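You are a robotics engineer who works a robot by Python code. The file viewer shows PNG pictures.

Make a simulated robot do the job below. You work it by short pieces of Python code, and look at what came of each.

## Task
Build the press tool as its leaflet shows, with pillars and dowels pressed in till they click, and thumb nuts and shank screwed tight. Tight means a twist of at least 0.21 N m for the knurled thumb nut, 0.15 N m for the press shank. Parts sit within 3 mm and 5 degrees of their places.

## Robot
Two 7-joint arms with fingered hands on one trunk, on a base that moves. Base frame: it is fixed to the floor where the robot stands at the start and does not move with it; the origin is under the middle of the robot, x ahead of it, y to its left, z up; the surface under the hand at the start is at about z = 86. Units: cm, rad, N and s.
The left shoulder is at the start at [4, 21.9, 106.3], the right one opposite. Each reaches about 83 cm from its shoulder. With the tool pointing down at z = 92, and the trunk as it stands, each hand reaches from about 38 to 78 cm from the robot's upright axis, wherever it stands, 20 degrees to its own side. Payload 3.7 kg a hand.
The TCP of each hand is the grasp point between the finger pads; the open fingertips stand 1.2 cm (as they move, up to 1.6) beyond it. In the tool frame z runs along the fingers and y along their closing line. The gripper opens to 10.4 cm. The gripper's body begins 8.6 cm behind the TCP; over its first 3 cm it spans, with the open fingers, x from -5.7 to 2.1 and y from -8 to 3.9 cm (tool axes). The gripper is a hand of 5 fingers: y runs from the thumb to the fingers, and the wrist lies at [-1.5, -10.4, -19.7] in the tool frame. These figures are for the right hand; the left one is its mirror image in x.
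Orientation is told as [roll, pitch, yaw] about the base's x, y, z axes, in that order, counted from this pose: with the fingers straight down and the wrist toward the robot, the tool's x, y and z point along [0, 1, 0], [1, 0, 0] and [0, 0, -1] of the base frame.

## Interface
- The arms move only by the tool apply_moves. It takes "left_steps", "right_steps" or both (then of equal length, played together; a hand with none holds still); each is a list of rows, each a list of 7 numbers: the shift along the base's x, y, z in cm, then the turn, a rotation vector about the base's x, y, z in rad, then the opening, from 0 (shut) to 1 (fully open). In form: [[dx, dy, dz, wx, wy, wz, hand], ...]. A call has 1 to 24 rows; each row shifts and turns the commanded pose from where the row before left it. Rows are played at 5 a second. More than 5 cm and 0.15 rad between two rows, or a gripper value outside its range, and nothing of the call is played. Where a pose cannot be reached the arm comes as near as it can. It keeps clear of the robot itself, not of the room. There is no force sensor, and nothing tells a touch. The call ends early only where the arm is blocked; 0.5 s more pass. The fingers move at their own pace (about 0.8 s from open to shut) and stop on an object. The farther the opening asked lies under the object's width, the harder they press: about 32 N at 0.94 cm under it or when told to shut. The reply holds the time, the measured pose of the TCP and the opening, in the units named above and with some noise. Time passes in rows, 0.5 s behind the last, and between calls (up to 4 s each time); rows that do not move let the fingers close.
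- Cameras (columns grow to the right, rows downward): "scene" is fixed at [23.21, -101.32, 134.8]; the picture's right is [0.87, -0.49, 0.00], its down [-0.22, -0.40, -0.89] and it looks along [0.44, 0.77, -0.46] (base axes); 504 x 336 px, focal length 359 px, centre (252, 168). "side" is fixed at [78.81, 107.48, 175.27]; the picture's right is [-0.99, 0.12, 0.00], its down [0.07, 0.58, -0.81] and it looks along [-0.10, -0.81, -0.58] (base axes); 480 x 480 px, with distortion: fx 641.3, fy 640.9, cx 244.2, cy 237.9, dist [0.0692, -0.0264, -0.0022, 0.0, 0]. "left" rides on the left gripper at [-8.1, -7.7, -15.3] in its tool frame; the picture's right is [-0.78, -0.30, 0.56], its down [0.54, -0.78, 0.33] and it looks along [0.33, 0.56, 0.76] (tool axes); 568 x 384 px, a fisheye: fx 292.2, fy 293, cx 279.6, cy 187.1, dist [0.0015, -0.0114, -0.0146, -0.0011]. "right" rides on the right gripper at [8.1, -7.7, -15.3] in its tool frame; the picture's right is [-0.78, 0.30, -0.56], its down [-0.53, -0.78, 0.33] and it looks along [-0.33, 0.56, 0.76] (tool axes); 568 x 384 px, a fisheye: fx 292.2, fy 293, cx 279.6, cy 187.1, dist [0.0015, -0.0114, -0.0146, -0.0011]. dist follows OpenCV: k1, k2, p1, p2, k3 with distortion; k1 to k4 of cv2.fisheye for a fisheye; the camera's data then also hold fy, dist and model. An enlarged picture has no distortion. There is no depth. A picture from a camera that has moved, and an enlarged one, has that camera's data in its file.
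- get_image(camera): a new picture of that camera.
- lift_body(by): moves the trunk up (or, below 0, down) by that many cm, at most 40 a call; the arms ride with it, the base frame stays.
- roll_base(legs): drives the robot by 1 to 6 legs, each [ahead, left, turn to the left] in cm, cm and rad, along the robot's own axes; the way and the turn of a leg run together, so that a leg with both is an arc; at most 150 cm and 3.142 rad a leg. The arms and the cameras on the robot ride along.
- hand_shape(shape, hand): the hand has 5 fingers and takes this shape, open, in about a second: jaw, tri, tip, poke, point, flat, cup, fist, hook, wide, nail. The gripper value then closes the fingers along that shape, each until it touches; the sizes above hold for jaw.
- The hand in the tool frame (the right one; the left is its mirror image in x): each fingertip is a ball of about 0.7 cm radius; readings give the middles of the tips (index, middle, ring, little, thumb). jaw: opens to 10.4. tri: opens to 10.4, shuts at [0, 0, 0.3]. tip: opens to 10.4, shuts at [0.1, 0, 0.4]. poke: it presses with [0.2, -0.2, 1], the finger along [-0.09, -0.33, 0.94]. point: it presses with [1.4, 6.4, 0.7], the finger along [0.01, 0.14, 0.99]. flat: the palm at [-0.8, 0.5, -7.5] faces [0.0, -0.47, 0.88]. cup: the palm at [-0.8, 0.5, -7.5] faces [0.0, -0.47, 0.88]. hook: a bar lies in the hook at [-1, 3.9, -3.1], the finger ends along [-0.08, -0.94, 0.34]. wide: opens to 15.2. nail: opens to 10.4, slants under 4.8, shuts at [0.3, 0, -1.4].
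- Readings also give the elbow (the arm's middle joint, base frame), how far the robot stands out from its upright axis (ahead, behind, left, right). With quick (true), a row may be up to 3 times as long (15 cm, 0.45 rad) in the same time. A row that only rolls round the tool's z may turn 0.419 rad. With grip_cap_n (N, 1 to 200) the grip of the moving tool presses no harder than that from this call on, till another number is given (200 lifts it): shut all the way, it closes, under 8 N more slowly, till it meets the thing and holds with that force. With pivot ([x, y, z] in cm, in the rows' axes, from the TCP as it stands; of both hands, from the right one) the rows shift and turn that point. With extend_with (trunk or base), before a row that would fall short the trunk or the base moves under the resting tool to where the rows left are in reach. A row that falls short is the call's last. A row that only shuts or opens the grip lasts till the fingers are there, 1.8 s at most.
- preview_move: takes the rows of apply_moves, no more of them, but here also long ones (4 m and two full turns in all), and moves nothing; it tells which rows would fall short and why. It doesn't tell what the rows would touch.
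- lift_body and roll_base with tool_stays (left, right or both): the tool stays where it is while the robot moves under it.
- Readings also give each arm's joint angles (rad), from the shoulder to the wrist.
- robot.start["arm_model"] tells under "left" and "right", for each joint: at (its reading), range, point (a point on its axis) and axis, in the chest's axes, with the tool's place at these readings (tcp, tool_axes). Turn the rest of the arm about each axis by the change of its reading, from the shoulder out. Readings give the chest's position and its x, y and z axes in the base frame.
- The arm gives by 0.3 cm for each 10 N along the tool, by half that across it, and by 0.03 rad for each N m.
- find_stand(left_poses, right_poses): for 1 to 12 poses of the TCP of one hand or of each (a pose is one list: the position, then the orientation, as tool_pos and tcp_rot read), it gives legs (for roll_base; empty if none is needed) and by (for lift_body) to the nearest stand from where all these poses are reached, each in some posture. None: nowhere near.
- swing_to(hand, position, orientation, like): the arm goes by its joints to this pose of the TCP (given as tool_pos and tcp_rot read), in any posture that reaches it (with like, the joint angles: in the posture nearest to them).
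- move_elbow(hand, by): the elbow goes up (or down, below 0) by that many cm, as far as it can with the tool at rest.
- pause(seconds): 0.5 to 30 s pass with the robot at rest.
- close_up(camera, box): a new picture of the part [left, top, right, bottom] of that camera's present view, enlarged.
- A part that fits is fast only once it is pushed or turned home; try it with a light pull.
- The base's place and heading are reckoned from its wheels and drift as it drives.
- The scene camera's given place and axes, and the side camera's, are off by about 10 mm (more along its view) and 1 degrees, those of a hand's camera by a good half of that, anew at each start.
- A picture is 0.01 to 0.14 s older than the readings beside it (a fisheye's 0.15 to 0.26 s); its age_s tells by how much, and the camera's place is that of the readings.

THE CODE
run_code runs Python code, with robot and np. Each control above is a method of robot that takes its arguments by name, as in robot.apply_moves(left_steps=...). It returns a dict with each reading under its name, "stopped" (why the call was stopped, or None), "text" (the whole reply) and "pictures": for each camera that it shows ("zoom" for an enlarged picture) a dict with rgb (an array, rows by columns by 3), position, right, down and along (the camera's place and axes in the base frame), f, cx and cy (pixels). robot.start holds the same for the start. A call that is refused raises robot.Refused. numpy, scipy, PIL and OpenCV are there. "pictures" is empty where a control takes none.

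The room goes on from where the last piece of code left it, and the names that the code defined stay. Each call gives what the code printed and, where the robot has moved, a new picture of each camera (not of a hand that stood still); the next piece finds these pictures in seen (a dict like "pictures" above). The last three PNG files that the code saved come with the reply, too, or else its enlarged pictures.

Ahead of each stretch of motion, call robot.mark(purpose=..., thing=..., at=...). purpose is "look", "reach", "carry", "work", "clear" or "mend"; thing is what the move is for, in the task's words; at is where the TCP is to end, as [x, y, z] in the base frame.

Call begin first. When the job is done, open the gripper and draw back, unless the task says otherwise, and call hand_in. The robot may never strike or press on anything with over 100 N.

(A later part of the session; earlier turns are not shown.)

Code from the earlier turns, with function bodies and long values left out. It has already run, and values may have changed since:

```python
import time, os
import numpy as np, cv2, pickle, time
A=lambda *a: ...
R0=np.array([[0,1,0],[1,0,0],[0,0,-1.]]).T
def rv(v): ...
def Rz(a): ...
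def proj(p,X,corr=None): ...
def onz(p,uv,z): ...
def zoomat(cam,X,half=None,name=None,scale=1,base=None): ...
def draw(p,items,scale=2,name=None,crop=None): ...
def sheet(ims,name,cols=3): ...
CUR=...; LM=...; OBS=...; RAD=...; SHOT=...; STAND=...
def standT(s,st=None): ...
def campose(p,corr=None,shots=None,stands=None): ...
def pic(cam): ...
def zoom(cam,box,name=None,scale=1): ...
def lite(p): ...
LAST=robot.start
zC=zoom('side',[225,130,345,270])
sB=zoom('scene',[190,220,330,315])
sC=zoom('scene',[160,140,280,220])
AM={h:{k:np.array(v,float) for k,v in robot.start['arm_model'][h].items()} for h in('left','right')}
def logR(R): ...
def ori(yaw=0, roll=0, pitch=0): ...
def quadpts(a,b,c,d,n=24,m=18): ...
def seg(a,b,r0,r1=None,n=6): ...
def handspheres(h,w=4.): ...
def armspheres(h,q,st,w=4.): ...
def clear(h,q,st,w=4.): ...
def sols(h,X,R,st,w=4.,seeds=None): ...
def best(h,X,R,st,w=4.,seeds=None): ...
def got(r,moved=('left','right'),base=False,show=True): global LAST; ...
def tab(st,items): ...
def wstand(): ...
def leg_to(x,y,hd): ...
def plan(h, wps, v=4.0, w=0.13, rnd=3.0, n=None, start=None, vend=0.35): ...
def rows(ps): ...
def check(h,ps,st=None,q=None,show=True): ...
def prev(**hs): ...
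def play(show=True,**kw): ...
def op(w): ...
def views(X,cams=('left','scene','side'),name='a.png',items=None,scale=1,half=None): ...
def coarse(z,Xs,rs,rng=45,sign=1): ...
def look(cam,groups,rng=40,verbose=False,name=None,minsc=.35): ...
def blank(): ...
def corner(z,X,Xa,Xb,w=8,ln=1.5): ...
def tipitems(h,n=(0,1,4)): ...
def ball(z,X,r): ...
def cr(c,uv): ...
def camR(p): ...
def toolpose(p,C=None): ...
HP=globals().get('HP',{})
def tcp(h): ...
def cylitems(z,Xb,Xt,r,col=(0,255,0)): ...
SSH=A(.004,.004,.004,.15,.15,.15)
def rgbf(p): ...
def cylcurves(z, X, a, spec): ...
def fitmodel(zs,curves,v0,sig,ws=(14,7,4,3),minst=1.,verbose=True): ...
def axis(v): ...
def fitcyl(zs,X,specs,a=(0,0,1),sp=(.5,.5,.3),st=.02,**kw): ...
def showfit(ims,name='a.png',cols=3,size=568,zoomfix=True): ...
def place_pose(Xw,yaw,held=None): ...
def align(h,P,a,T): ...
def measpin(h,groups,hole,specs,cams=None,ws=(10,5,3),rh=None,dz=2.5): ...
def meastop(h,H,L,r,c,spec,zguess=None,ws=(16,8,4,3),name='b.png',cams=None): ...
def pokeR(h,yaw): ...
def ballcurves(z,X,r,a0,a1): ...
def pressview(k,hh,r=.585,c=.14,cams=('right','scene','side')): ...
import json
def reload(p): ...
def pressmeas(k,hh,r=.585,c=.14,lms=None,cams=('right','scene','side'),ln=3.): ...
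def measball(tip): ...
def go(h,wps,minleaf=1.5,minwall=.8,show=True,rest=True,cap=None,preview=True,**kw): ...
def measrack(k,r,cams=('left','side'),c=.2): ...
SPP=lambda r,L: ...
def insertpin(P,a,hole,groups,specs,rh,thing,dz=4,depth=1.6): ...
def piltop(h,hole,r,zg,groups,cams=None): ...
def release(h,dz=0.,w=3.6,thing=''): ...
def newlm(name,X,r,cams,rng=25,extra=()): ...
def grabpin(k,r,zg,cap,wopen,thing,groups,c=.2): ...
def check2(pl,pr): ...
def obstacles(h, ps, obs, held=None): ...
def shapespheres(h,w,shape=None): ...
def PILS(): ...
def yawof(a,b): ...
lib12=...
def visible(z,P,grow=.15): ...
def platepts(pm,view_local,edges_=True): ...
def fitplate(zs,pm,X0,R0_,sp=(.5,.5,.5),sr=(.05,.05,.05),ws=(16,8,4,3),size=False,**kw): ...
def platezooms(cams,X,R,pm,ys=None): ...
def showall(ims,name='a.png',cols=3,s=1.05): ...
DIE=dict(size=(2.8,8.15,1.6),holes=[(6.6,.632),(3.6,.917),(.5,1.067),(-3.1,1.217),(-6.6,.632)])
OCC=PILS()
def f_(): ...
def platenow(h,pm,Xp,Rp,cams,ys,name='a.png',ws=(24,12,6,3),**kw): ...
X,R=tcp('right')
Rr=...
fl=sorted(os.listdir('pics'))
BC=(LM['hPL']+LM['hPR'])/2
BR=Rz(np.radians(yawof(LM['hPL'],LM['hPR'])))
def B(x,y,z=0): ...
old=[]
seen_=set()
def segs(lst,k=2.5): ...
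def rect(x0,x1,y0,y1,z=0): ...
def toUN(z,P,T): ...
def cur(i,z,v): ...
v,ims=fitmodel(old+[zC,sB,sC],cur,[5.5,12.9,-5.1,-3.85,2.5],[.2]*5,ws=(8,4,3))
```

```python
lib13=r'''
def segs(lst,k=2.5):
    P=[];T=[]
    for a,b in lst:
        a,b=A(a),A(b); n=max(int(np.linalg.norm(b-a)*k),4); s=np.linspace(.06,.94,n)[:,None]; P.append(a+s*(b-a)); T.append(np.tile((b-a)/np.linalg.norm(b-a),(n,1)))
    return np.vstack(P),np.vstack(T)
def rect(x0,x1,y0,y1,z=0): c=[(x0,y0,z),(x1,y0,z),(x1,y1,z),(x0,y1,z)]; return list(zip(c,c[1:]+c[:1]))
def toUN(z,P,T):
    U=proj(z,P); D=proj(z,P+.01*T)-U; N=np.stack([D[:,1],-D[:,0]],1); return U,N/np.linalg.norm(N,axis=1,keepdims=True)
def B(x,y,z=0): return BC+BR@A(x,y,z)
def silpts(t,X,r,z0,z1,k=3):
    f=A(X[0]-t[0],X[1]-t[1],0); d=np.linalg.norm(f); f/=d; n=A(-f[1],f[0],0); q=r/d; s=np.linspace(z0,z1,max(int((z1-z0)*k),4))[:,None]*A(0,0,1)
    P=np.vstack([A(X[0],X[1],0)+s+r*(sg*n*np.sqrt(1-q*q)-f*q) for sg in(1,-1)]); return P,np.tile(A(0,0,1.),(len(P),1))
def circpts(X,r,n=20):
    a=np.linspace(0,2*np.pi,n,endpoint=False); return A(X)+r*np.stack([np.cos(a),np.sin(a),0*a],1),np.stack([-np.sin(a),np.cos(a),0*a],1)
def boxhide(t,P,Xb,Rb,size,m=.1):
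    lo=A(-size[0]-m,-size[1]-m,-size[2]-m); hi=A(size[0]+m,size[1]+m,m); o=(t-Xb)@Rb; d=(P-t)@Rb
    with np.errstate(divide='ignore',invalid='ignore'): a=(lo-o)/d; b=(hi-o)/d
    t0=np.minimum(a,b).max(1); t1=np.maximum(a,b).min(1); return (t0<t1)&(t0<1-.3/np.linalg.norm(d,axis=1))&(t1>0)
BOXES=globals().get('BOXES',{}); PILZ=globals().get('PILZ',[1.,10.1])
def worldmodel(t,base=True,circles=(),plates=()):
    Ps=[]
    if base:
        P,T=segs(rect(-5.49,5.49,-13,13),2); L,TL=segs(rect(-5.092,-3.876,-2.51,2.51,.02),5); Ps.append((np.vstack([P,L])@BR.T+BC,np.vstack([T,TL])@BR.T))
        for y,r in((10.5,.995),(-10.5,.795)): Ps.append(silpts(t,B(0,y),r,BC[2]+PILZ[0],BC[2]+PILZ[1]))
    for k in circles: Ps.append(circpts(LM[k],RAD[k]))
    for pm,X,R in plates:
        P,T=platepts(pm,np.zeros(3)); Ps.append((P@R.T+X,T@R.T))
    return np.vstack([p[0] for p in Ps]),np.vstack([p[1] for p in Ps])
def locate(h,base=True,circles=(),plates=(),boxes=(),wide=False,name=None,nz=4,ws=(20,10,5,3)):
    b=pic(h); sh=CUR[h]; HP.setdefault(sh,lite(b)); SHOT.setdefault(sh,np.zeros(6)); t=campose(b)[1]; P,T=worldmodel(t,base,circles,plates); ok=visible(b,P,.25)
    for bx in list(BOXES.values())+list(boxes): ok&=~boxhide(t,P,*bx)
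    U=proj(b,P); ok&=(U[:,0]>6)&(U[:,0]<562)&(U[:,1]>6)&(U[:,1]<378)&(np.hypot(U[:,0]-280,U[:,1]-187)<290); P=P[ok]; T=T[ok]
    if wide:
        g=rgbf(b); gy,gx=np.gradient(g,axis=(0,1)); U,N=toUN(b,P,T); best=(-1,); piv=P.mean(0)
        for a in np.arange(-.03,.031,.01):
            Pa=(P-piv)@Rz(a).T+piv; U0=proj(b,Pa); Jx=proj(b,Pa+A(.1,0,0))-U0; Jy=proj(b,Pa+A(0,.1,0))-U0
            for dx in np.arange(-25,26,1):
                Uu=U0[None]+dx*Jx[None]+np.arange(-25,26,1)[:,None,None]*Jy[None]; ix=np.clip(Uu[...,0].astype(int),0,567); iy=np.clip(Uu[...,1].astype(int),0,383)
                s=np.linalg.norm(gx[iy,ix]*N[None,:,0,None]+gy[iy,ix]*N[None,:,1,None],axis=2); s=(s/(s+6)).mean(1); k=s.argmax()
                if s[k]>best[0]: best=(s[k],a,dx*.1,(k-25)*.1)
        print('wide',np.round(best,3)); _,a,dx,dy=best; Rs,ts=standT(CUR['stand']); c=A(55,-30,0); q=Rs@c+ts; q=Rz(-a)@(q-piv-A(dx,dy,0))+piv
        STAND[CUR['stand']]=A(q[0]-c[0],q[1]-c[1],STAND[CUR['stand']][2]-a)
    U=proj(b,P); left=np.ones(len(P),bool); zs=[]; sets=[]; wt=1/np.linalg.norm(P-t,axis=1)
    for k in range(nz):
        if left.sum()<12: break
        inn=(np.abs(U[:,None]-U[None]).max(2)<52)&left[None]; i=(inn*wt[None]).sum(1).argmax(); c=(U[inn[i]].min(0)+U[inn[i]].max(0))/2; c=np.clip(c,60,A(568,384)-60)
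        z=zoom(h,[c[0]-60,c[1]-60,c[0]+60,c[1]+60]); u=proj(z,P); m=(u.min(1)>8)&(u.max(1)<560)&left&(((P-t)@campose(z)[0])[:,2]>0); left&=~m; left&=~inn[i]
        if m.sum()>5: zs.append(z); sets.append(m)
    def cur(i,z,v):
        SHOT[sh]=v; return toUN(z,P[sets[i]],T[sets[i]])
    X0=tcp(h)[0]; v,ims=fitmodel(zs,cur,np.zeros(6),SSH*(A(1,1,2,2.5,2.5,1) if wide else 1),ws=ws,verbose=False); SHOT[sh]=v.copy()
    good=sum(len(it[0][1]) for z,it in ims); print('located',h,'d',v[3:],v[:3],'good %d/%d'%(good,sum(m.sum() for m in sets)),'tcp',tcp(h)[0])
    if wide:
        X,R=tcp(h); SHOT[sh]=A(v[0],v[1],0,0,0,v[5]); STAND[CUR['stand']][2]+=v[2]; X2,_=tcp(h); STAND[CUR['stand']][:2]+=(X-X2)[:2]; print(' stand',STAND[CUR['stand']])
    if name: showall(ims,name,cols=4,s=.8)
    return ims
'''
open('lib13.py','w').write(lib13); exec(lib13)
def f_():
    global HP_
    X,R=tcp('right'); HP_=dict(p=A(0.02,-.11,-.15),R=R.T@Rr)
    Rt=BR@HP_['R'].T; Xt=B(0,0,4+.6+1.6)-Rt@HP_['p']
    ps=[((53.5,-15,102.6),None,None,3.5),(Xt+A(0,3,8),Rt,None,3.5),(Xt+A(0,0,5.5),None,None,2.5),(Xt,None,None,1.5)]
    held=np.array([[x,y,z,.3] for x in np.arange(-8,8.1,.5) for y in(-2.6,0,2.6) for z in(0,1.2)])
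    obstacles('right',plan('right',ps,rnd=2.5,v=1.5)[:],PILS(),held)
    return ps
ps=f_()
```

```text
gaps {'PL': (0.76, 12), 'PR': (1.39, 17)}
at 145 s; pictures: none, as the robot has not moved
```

```python
def f_():
    Rt=BR@HP_['R'].T; Xt=B(0,0,4+.6+1.6)-Rt@HP_['p']
    ps=[((53.5,-15,103),None,None,3.5),(Xt+A(0,1.5,8.2),Rt,None,3.5),(Xt+A(0,0,6.5),None,None,2.5),(Xt,None,None,1.5)]
    held=np.array([[x,y,z,.3] for x in np.arange(-8,8.1,.5) for y in(-2.6,0,2.6) for z in(0,1.2)])
    g=obstacles('right',plan('right',ps,rnd=2.5,n=80),PILS(),held); assert min(v[0] for v in g.values())>.9
    go('right',ps,rnd=2.5); print(LAST['right_fingertips'])
f_()
def heldplate(h,pm): X,R=tcp(h); return X+R@HP_['p'],R@HP_['R']
def measplate(h,pm,target,cams=None,ys=None,ws=(24,12,6,3),circles=(),plates=(),name='a.png',**kw):
    global HP_
    Xp,Rp=heldplate(h,pm); locate(h,boxes=[(Xp,Rp,pm['size'])],circles=circles,plates=plates,name='b.png',**kw); Xp,Rp=heldplate(h,pm)
    s=1 if h=='right' else -1
    zs=platezooms(cams or (h,'scene','side'),Xp,Rp,pm,ys or {h:[5*s,-1*s]}); Xp,Rp,ims=fitplate(zs,pm,Xp,Rp,ws=ws); showall(ims,name,cols=3 if len(ims)!=4 else 2)
    X,R=tcp(h); HP_=dict(p=(Xp-X)@R,R=R.T@Rp); o=(Xp-target)@BR
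    print('plate off',o,'rot',logR(BR.T@Rp),'ends',[((Xp+Rp@A(0,y,-pm['size'][2]))-BC)@BR-A(0,y,0) for y in(pm['holes'][0][0],pm['holes'][-1][0])],'held',HP_['p']); return Xp,Rp
Xp,Rp=measplate('right',DIE,B(0,0,0))
```

```text
gaps {'PL': (1.18, 60), 'PR': (1.39, 80)}
right 17 rows {'leaf': (7.51, 0), 'wall': (39.6, 0), 'chest': (4.14, 0), 'armz': (102.47, 0), '-err': (-0.02, 17), 'jm': (0.28, 0)} q [ 1.118  0.51  -1.193  1.668  1.045 -1.126  0.264] elb [ 13.091 -46.701 110.466]
to [ 51.959 -40.645  94.824] [ 0.633  0.85  -1.087]
preview: ['every row is in reach']
t 148.8 stopped None chest [18.97, -0.9, 122.36]
  right [52.2, -40.48, 94.49] [0.013, 0.014, -0.011] w 4.38 q [1.199, 0.527, -1.314, 1.667, 1.084, -1.049, 0.314] elb [13.17, -47.81, 112.64]
  ! ["right joints allow a turn about the tool's z of: [2.967, -1.92]"]
[[0.97, 3.21, 0.43], [-0.9, 3.17, 0.42], [-2.44, -0.5, -6.53], [-3.64, -0.65, -7.05], [-0.01, -3.34, 0.22]]
located right d [-0.013 -0.033 -0.011] [ 0.003 -0.003  0.001] good 113/128 tcp [ 51.918 -40.685  94.401]
fit [ 51.798 -40.672  94.521  -0.01    0.007   0.008] ['right 93/161', 'right 45/161', 'scene 175/187']
plate off [-0.052 -0.048  5.746] rot [-0.006  0.005  0.012] ends [array([-0.136, -0.057,  4.108]), array([ 0.017, -0.056,  4.184])] held [ 0.014 -0.122 -0.119]
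at 149 s; pictures: scene, right, side, b.png, a.png
```

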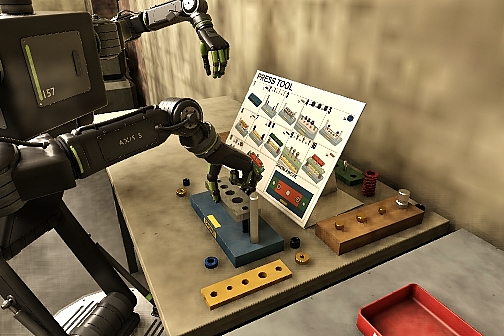

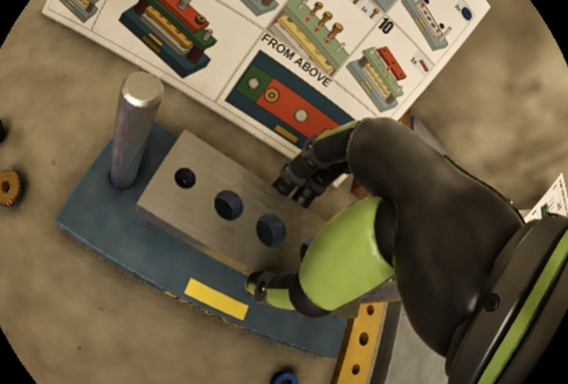

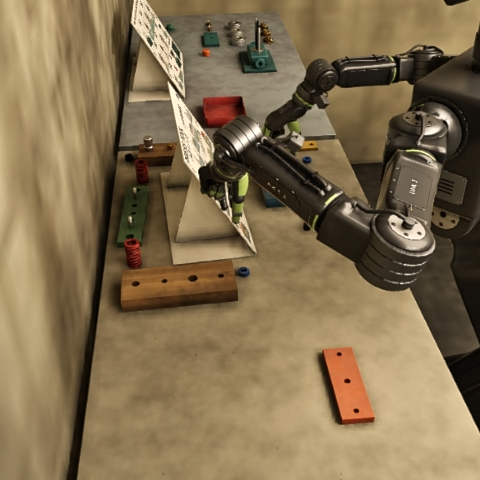

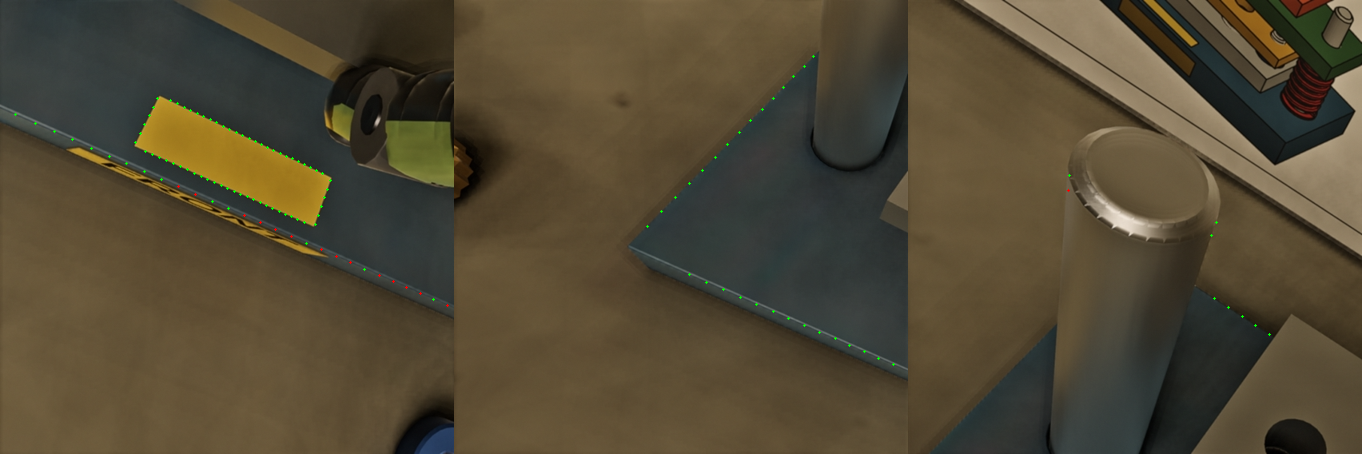

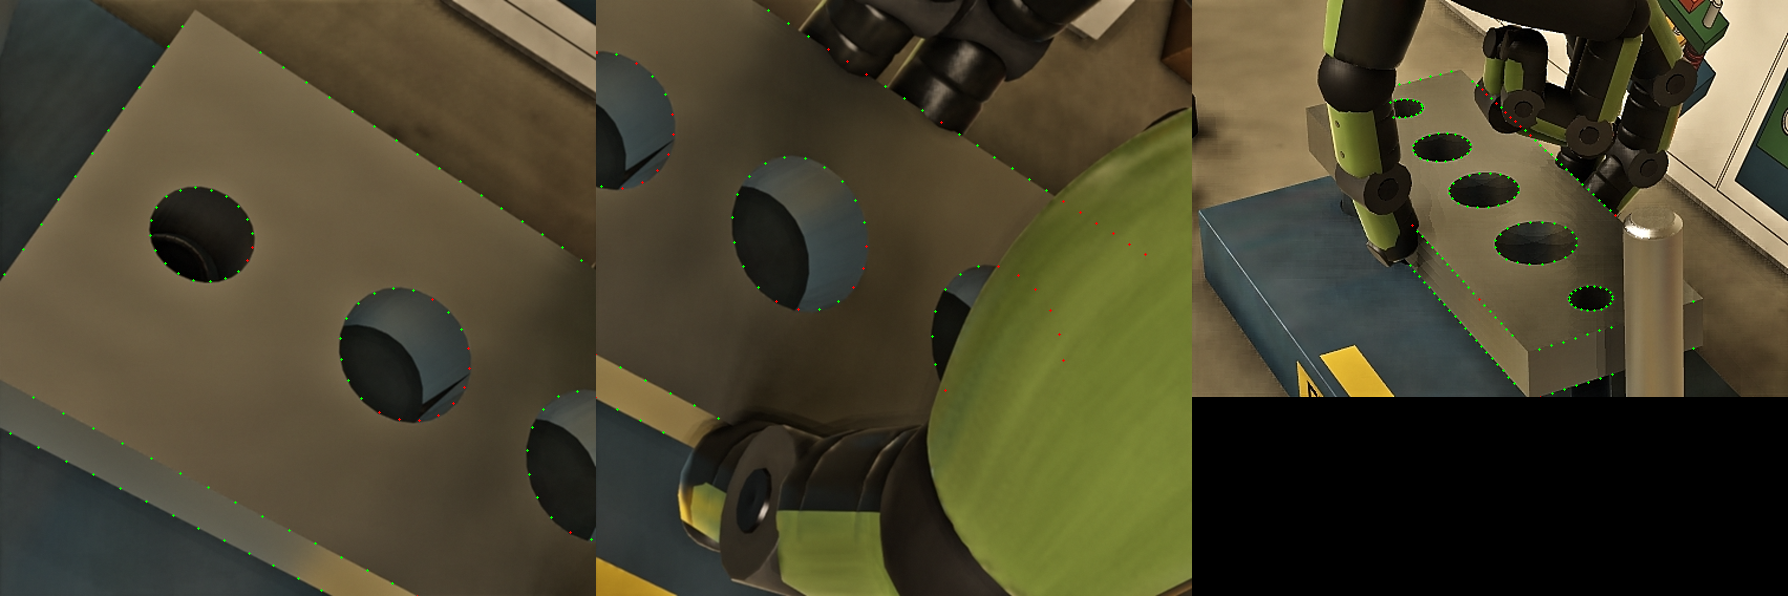

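```python
lib12=lib12.replace("def visible(z,P,grow=.15):","def visible(z,P,grow=.15,occ=.1):").replace("(x,y,zt-r*.5),r+.1,","(x,y,zt-r*.5),r+occ,"); open('lib12.py','w').write(lib12); exec(lib12); DIE['size']=(2.8,8.2,1.6)
lib13=lib13.replace("ok=visible(b,P,.25)","ok=visible(b,P,.25,-.12)"); open('lib13.py','w').write(lib13); exec(lib13)
def alignplate(h,Xp,Rp,Xt,k=1.):
    X,R=tcp(h); dR=rv(k*logR(BR@Rp.T)); Xt=A(Xp[0]+k*(Xt[0]-Xp[0]),Xp[1]+k*(Xt[1]-Xp[1]),Xt[2]); return Xt-dR@(Xp-X),dR@R
robot.mark(purpose='carry',thing='die plate',at=[51.95,-40.65,90.3])
Xn,Rn=alignplate('right',Xp,Rp,B(0,0,5.65)); ps=plan('right',[(Xn,Rn,None,.3)],rnd=0,n=1)
play(right=rows(ps)+[[0,0,-.2,0,0,0,0],[0,0,-.25,0,0,0,0]])
Xp,Rp=measplate('right',DIE,B(0,0,0),ws=(12,6,3))
```

```text
t 150.2 stopped None chest [18.98, -0.89, 122.36]
  right [52.14, -40.54, 94.08] [0.019, 0.013, -0.018] w 4.38 q [1.187, 0.527, -1.314, 1.663, 1.077, -1.04, 0.321] elb [13.02, -47.72, 112.23]
  ! ["right joints allow a turn about the tool's z of: [2.967, -1.92]"]
located right d [-0.175  0.05  -0.016] [ 0.003  0.001 -0.   ] good 168/182 tcp [ 51.935 -40.677  93.953]
fit [ 51.819 -40.66   94.083  -0.003   0.001  -0.001] ['right 93/161', 'right 43/161', 'scene 173/184']
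plate off [-0.032 -0.036  5.308] rot [-0.     0.006  0.001] ends [array([-0.047, -0.036,  3.706]), array([-0.035, -0.036,  3.709])] held [ 0.017 -0.119 -0.128]
at 151 s; pictures: scene, right, side, b.png, a.png
```

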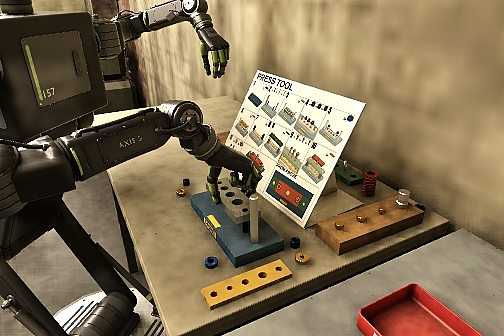

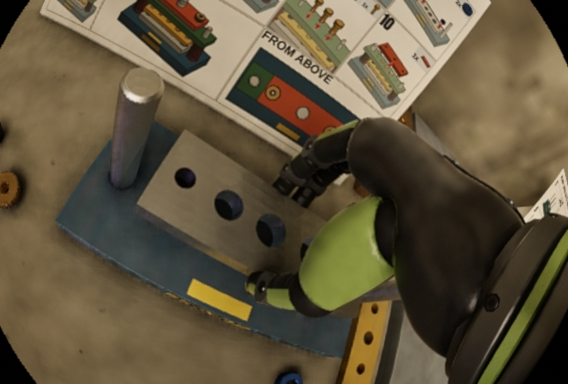

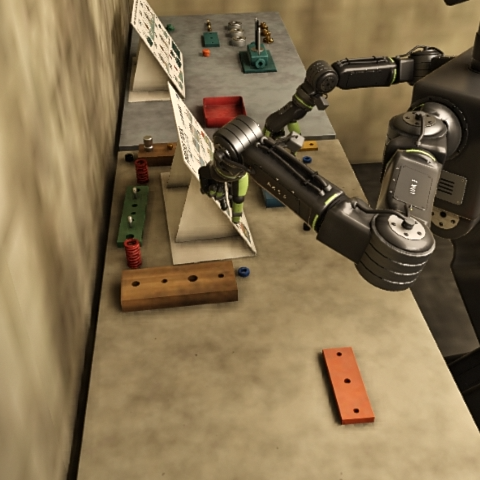

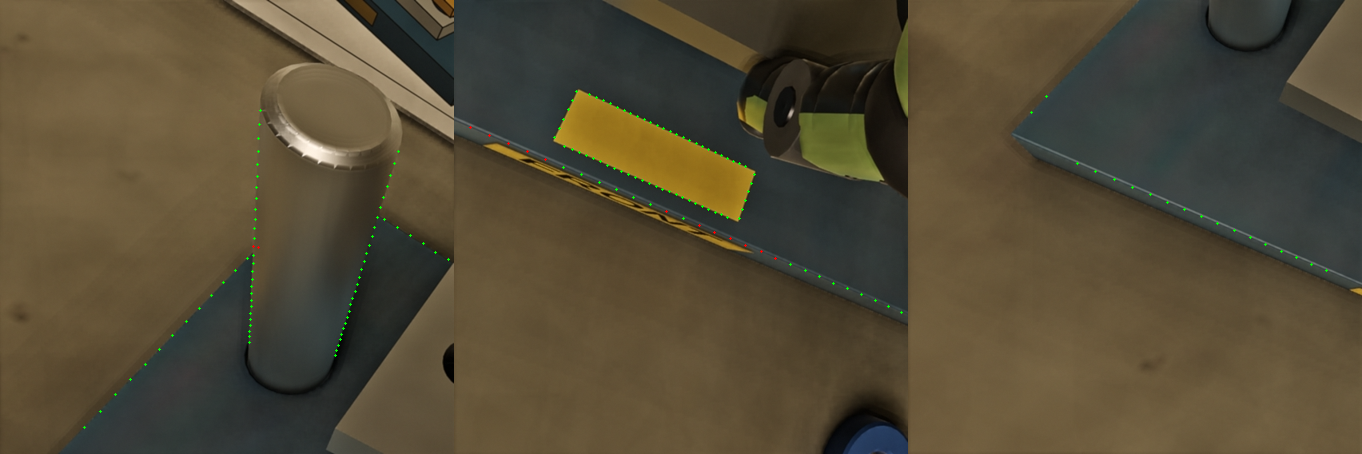

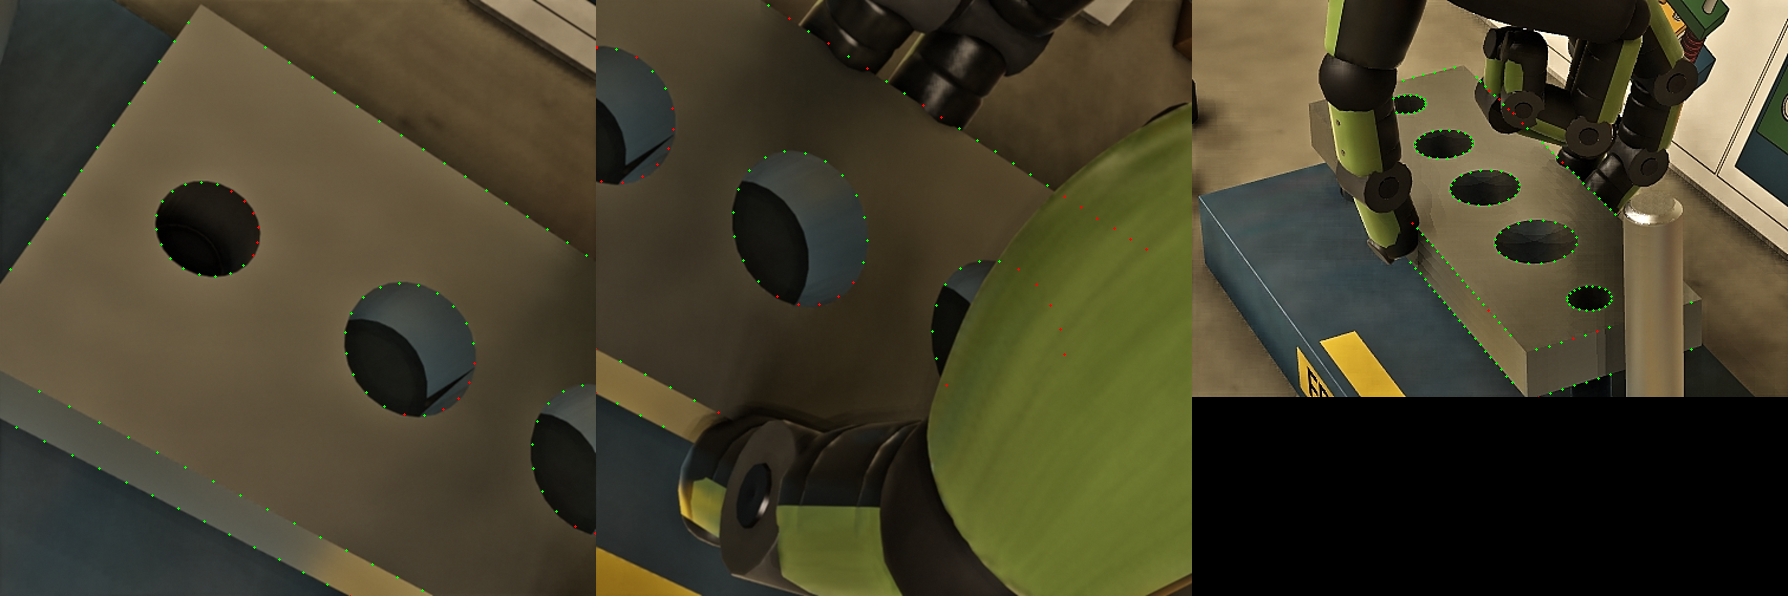

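```python
z0=LAST['right_tool_pos'][2]
play(right=[[0.02,0.02,-.4,0,-.003,0,0]]+[[0,0,-.6,0,0,0,0]]*5+[[0,0,-.3,0,0,0,0],[0,0,-.15,0,0,0,0]]); print('moved',LAST['right_tool_pos'][2]-z0)
Xp,Rp=measplate('right',DIE,B(0,0,0),ws=(12,6,3))
```

```text
t 152.4 stopped None chest [18.92, -0.86, 122.36]
  right [52.31, -40.53, 90.44] [0.025, 0.002, -0.019] w 4.37 q [1.119, 0.518, -1.332, 1.62, 1.026, -0.963, 0.302] elb [12.7, -47.01, 110.4]
  ! ["right joints allow a turn about the tool's z of: [2.793, -1.745]"]
moved -3.6599999999999966
located right d [-0.043 -0.013  0.076] [ 0.002  0.    -0.001] good 134/171 tcp [ 52.054 -40.68   90.28 ]
fit [ 51.92  -40.657  90.384  -0.002  -0.001  -0.001] ['right 75/161', 'right 44/161', 'scene 144/169']
plate off [ 0.07  -0.03   1.609] rot [ 0.    -0.005 -0.001] ends [array([ 0.085, -0.03 ,  0.01 ]), array([ 0.071, -0.03 ,  0.008])] held [ 0.022 -0.135 -0.103]
at 153 s; pictures: scene, right, side, b.png, a.png
```

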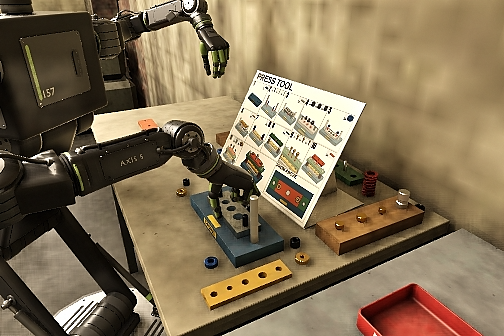

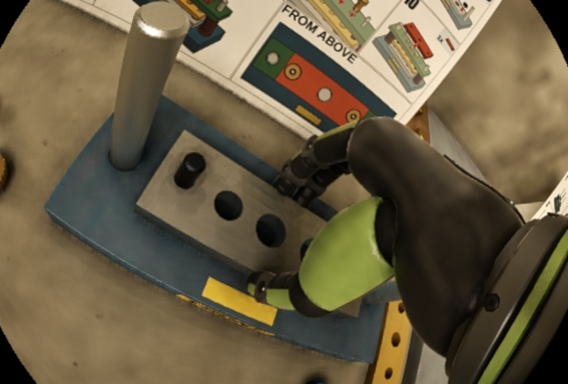

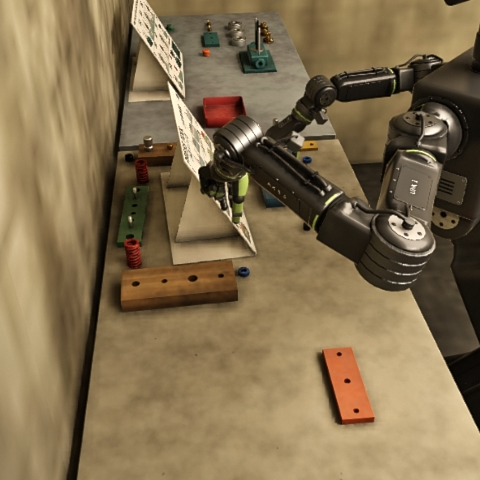

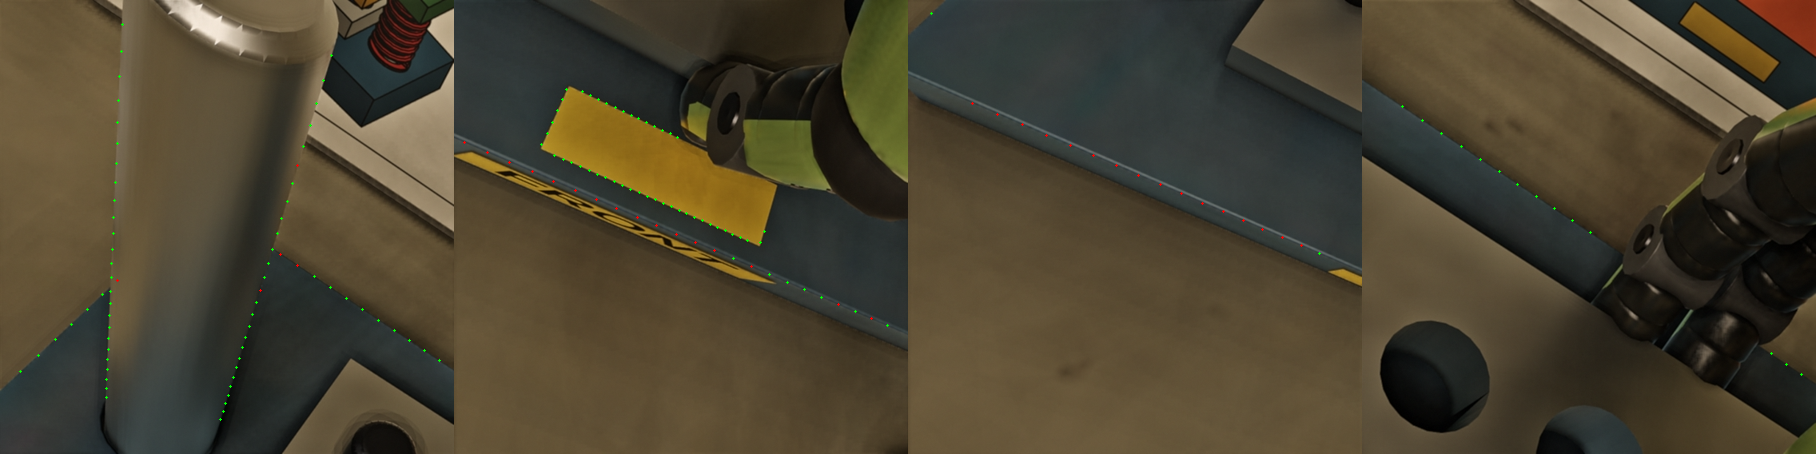

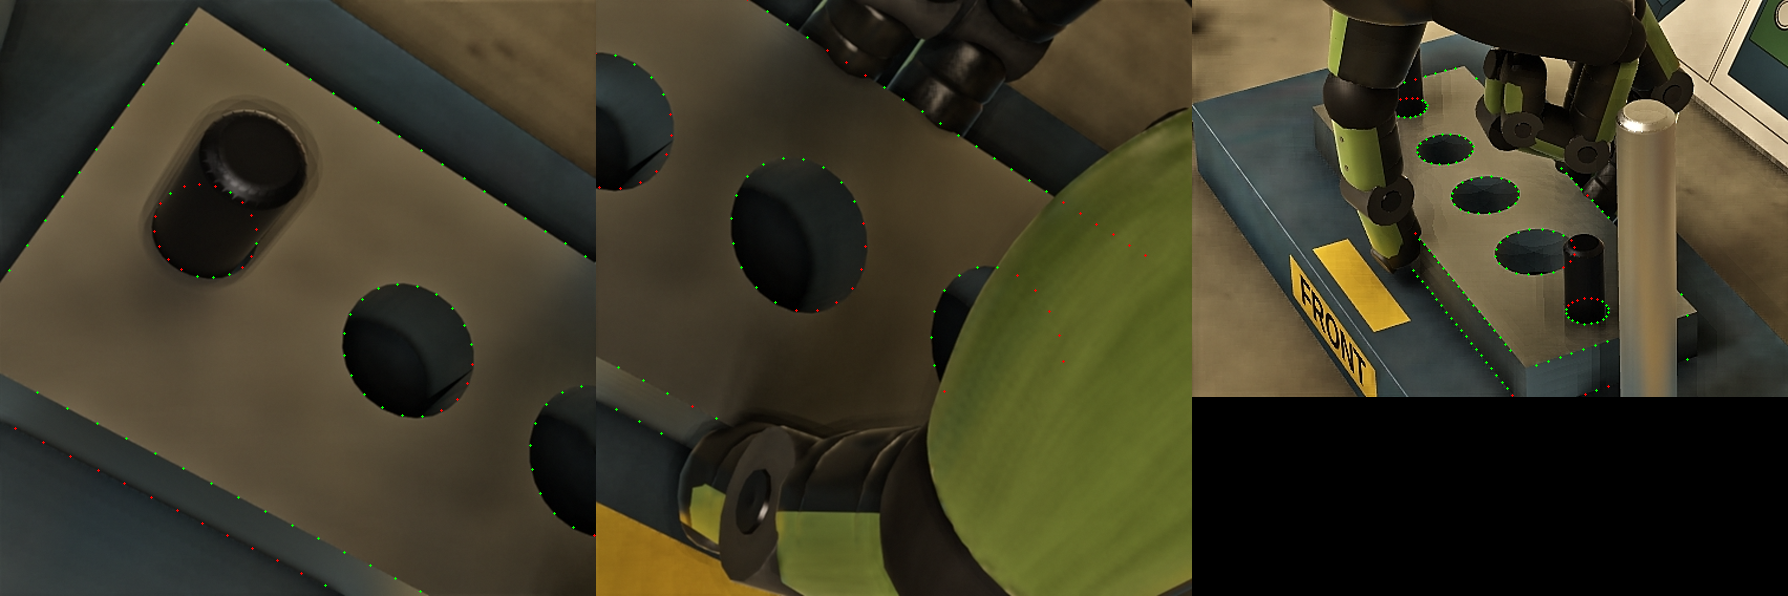

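```python
def allpics(name='a.png'):
    ims=[pic(c) for c in('scene','side','left','right')]
    sheet([draw(p,[],1.6) for p in ims],name,2)
allpics()
print(OCC, BOXES, PILZ); print({k:v for k,v in LM.items()}); print(RAD)
```

```text
[('PL', np.float64(52.071505783001626), np.float64(-30.127507963177845), np.float64(99.27611914878739), 1.0), ('PR', np.float64(51.631663758026065), np.float64(-51.122645538484335), np.float64(99.27569668994703), 0.8)] {} [1.0, 10.1]
{'hPL': array([ 52.071, -30.128,  88.776]), 'hDL': array([ 51.989, -34.025,  88.777]), 'hDR': array([ 51.712, -47.226,  88.776]), 'hPR': array([ 51.631, -51.123,  88.776]), 'dDR': array([ 55.785, -21.917,  87.59 ]), 'dB3': array([ 55.94 , -18.424,  87.59 ]), 'dB2': array([ 56.099, -14.828,  87.59 ]), 'dB1': array([ 56.235, -11.73 ,  87.59 ]), 'dDL': array([56.369, -8.733, 87.589]), 'yDR': array([ 52.671, -58.646,  86.989]), 'yB3': array([ 49.17 , -58.549,  86.989]), 'yB2': array([ 45.569, -58.45 ,  86.989]), 'yB1': array([ 42.469, -58.365,  86.989]), 'yDL': array([ 39.47 , -58.281,  86.989]), 'leafTL': array([ 77.809,  -7.358, 112.521]), 'leafTR': array([ 79.839, -49.319, 112.525]), 'wA1': array([69.502, -2.397, 89.157]), 'wA2': array([69.751,  7.559, 89.156]), 'rR': array([52.174, 25.845, 87.36 ]), 'rC': array([52.344, 32.447, 87.36 ]), 'rL': array([52.513, 39.045, 87.36 ]), 'tipL_index': array([ 70.557,   1.303, 100.594]), 'tipL_middle': array([ 72.006,   0.258, 100.613]), 'rk1': array([72.06 ,  1.814, 89.175]), 'tipR_poke': array([ 51.543, -47.069,  95.967]), 'rk2': array([78.068,  1.859, 89.174]), 'rk3': array([84.074,  1.914, 89.175]), 'gPR': array([ 90.303, -38.655,  87.577]), 'gB3': array([ 90.847, -31.277,  87.577]), 'gB2': array([ 91.108, -27.686,  87.577]), 'gPL': array([ 91.849, -17.716,  87.577])}
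{'hPL': np.float64(1.0351392321019377), 'hDL': np.float64(0.6398241235132928), 'hDR': np.float64(0.642110643036316), 'hPR': np.float64(0.8386739261882863), 'dDR': np.float64(0.6282240366085904), 'dB3': np.float64(1.2083157485451619), 'dB2': np.float64(1.060823687220482), 'dB1': np.float64(0.912263762344353), 'dDL': np.float64(0.6249910641543823), 'yDR': np.float64(0.6299015573138814), 'yB3': np.float64(0.7978616939988064), 'yB2': np.float64(0.65148118370419), 'yB1': np.float64(0.503409427287024), 'yDL': np.float64(0.631814159775238), 'rR': np.float64(0.4666512537575453), 'rC': np.float64(0.5519996666619762), 'rL': np.float64(0.46761543895756713), 'rk1': 0.7, 'rk2': 1.06, 'rk3': 0.655, 'gPR': 0.83, 'gB3': 0.73, 'gB2': 0.58, 'gPL': 1.03}
at 153 s; pictures: a.png
```

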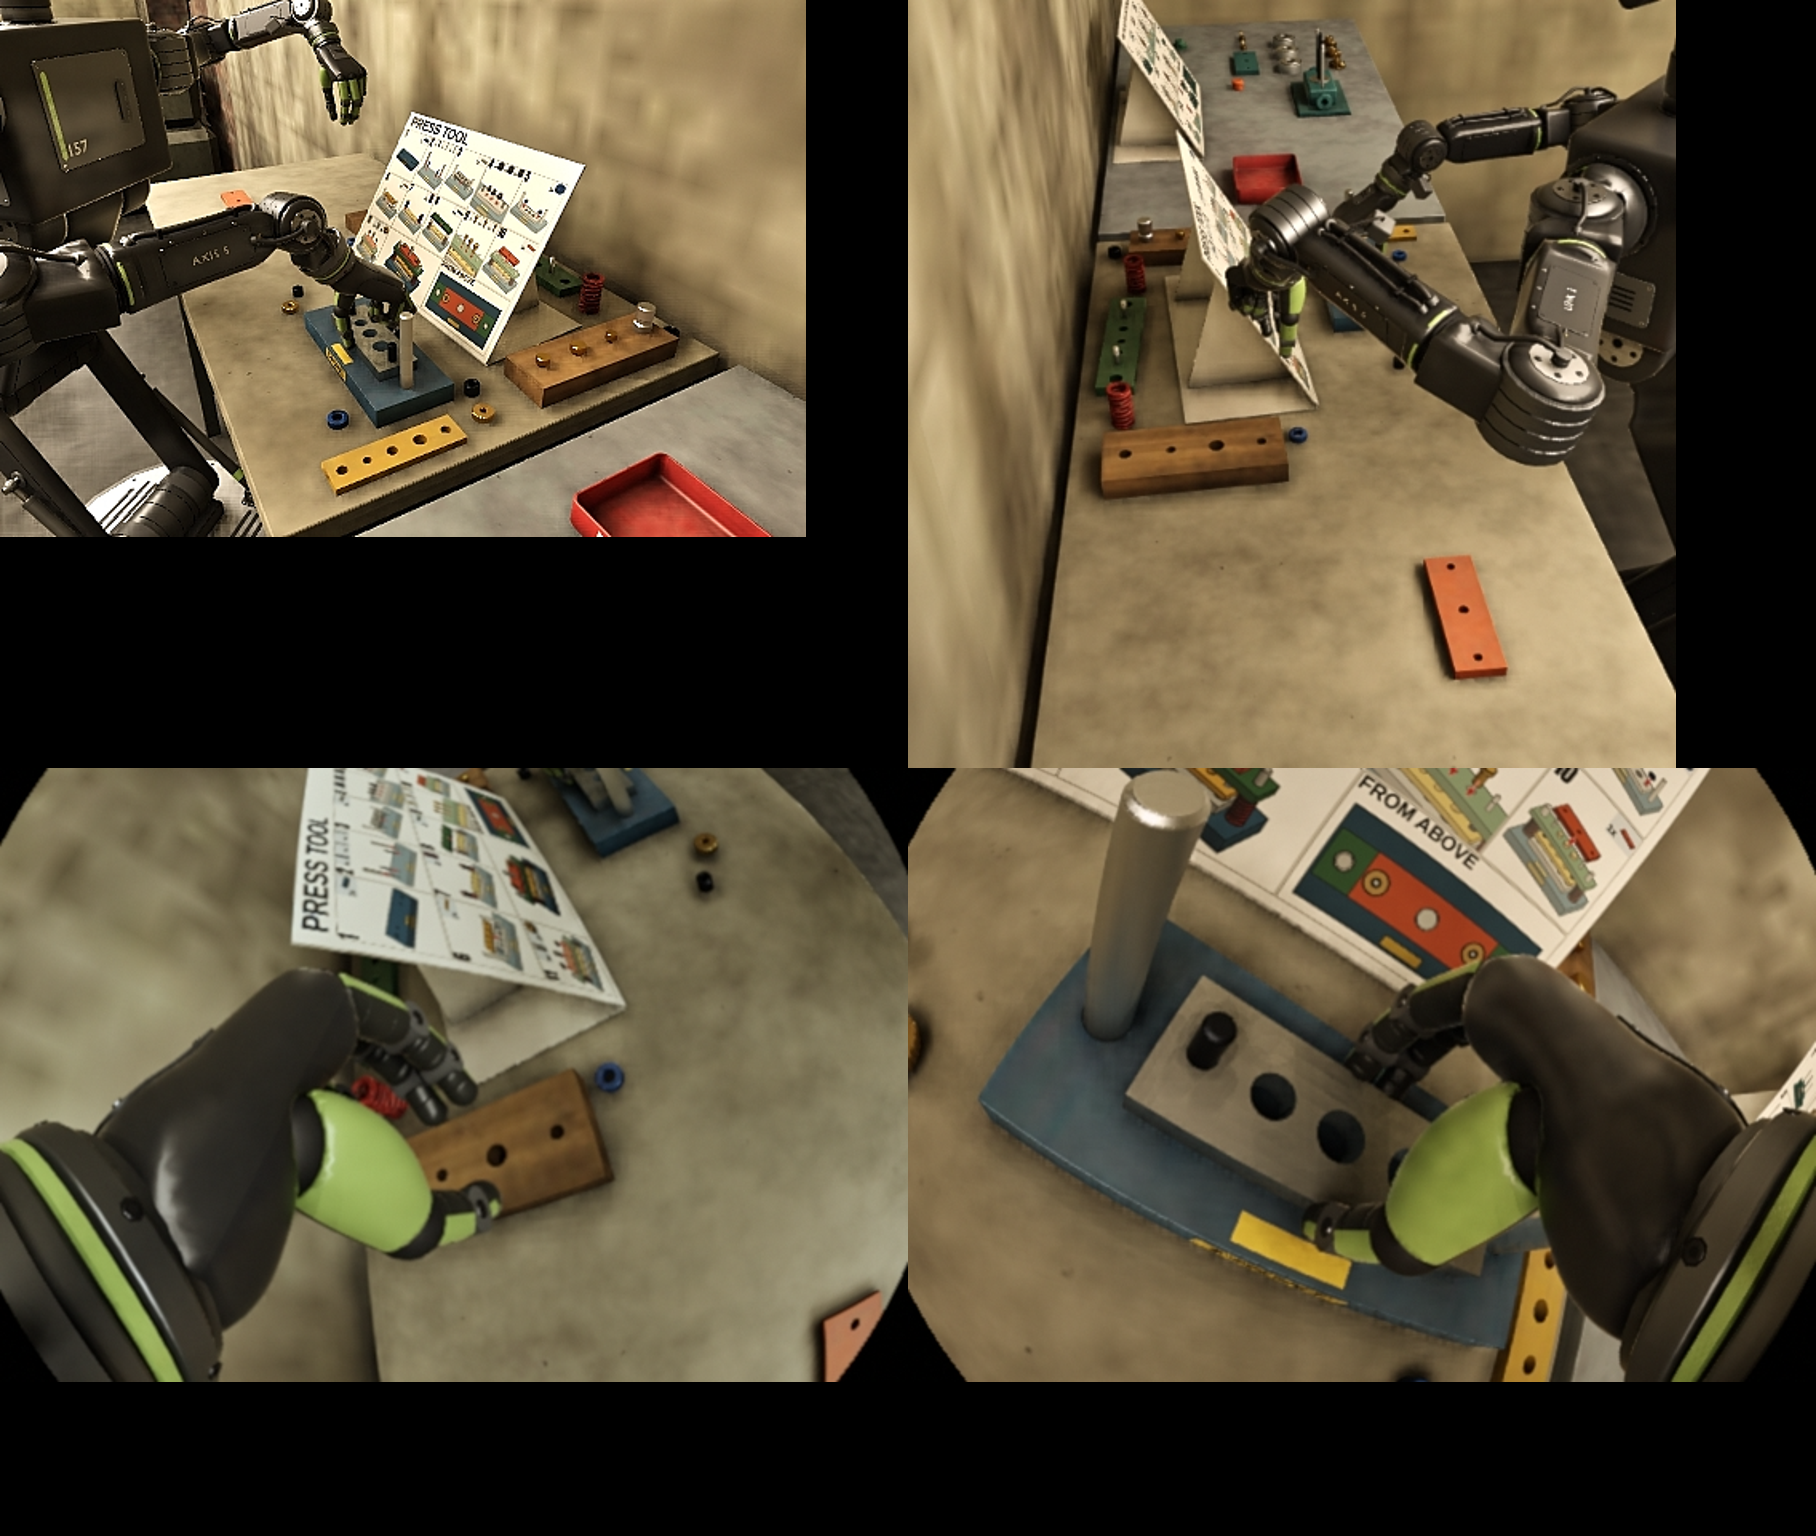

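```python
def f_():
    b=pic('scene')
    zs=[zoom('scene',[240,70,372,158]),zoom('scene',[225,125,357,213])]
    sheet([draw(z,[],1.8) for z in zs],'a.png',2)
    zs=[zoomat('scene',X,base=b) for X in [(60,-55,87),(44,-54,87),(74,-57,90),(88,-54,90),(48,-19,87),(89,-42,89)]]
    sheet([draw(z,[],1.2) for z in zs],'b.png',3)
f_()
for h in AM: print(h,AM[h]['point'],AM[h]['range'].T,AM[h]['tcp'])
```

```text
left [[ 3.9  15.23  0.04]
 [ 3.9  22.09  0.03]
 [11.91 24.28  4.67]
 [30.49 27.67 16.52]
 [32.1  20.28 22.4 ]
 [31.95  3.38 32.92]
 [35.27  3.37 28.53]] [[-1.152 -0.401 -2.566  0.035 -2.862 -2.007 -3.002]
 [ 2.967  2.566  2.566  2.513  2.862  2.007  3.002]] [42.41  1.84 13.21]
right [[  3.9  -14.89   0.09]
 [  3.9  -21.74   0.1 ]
 [  6.4  -30.71   2.05]
 [ 13.04 -51.05   8.33]
 [ 16.47 -47.    16.3 ]
 [ 22.15 -35.06  31.18]
 [ 25.47 -35.07  26.79]] [[-1.152 -0.401 -2.566  0.035 -2.862 -2.007 -3.002]
 [ 2.967  2.566  2.566  2.513  2.862  2.007  3.002]] [ 32.61 -33.6   11.46]
at 153 s; pictures: a.png, b.png
```

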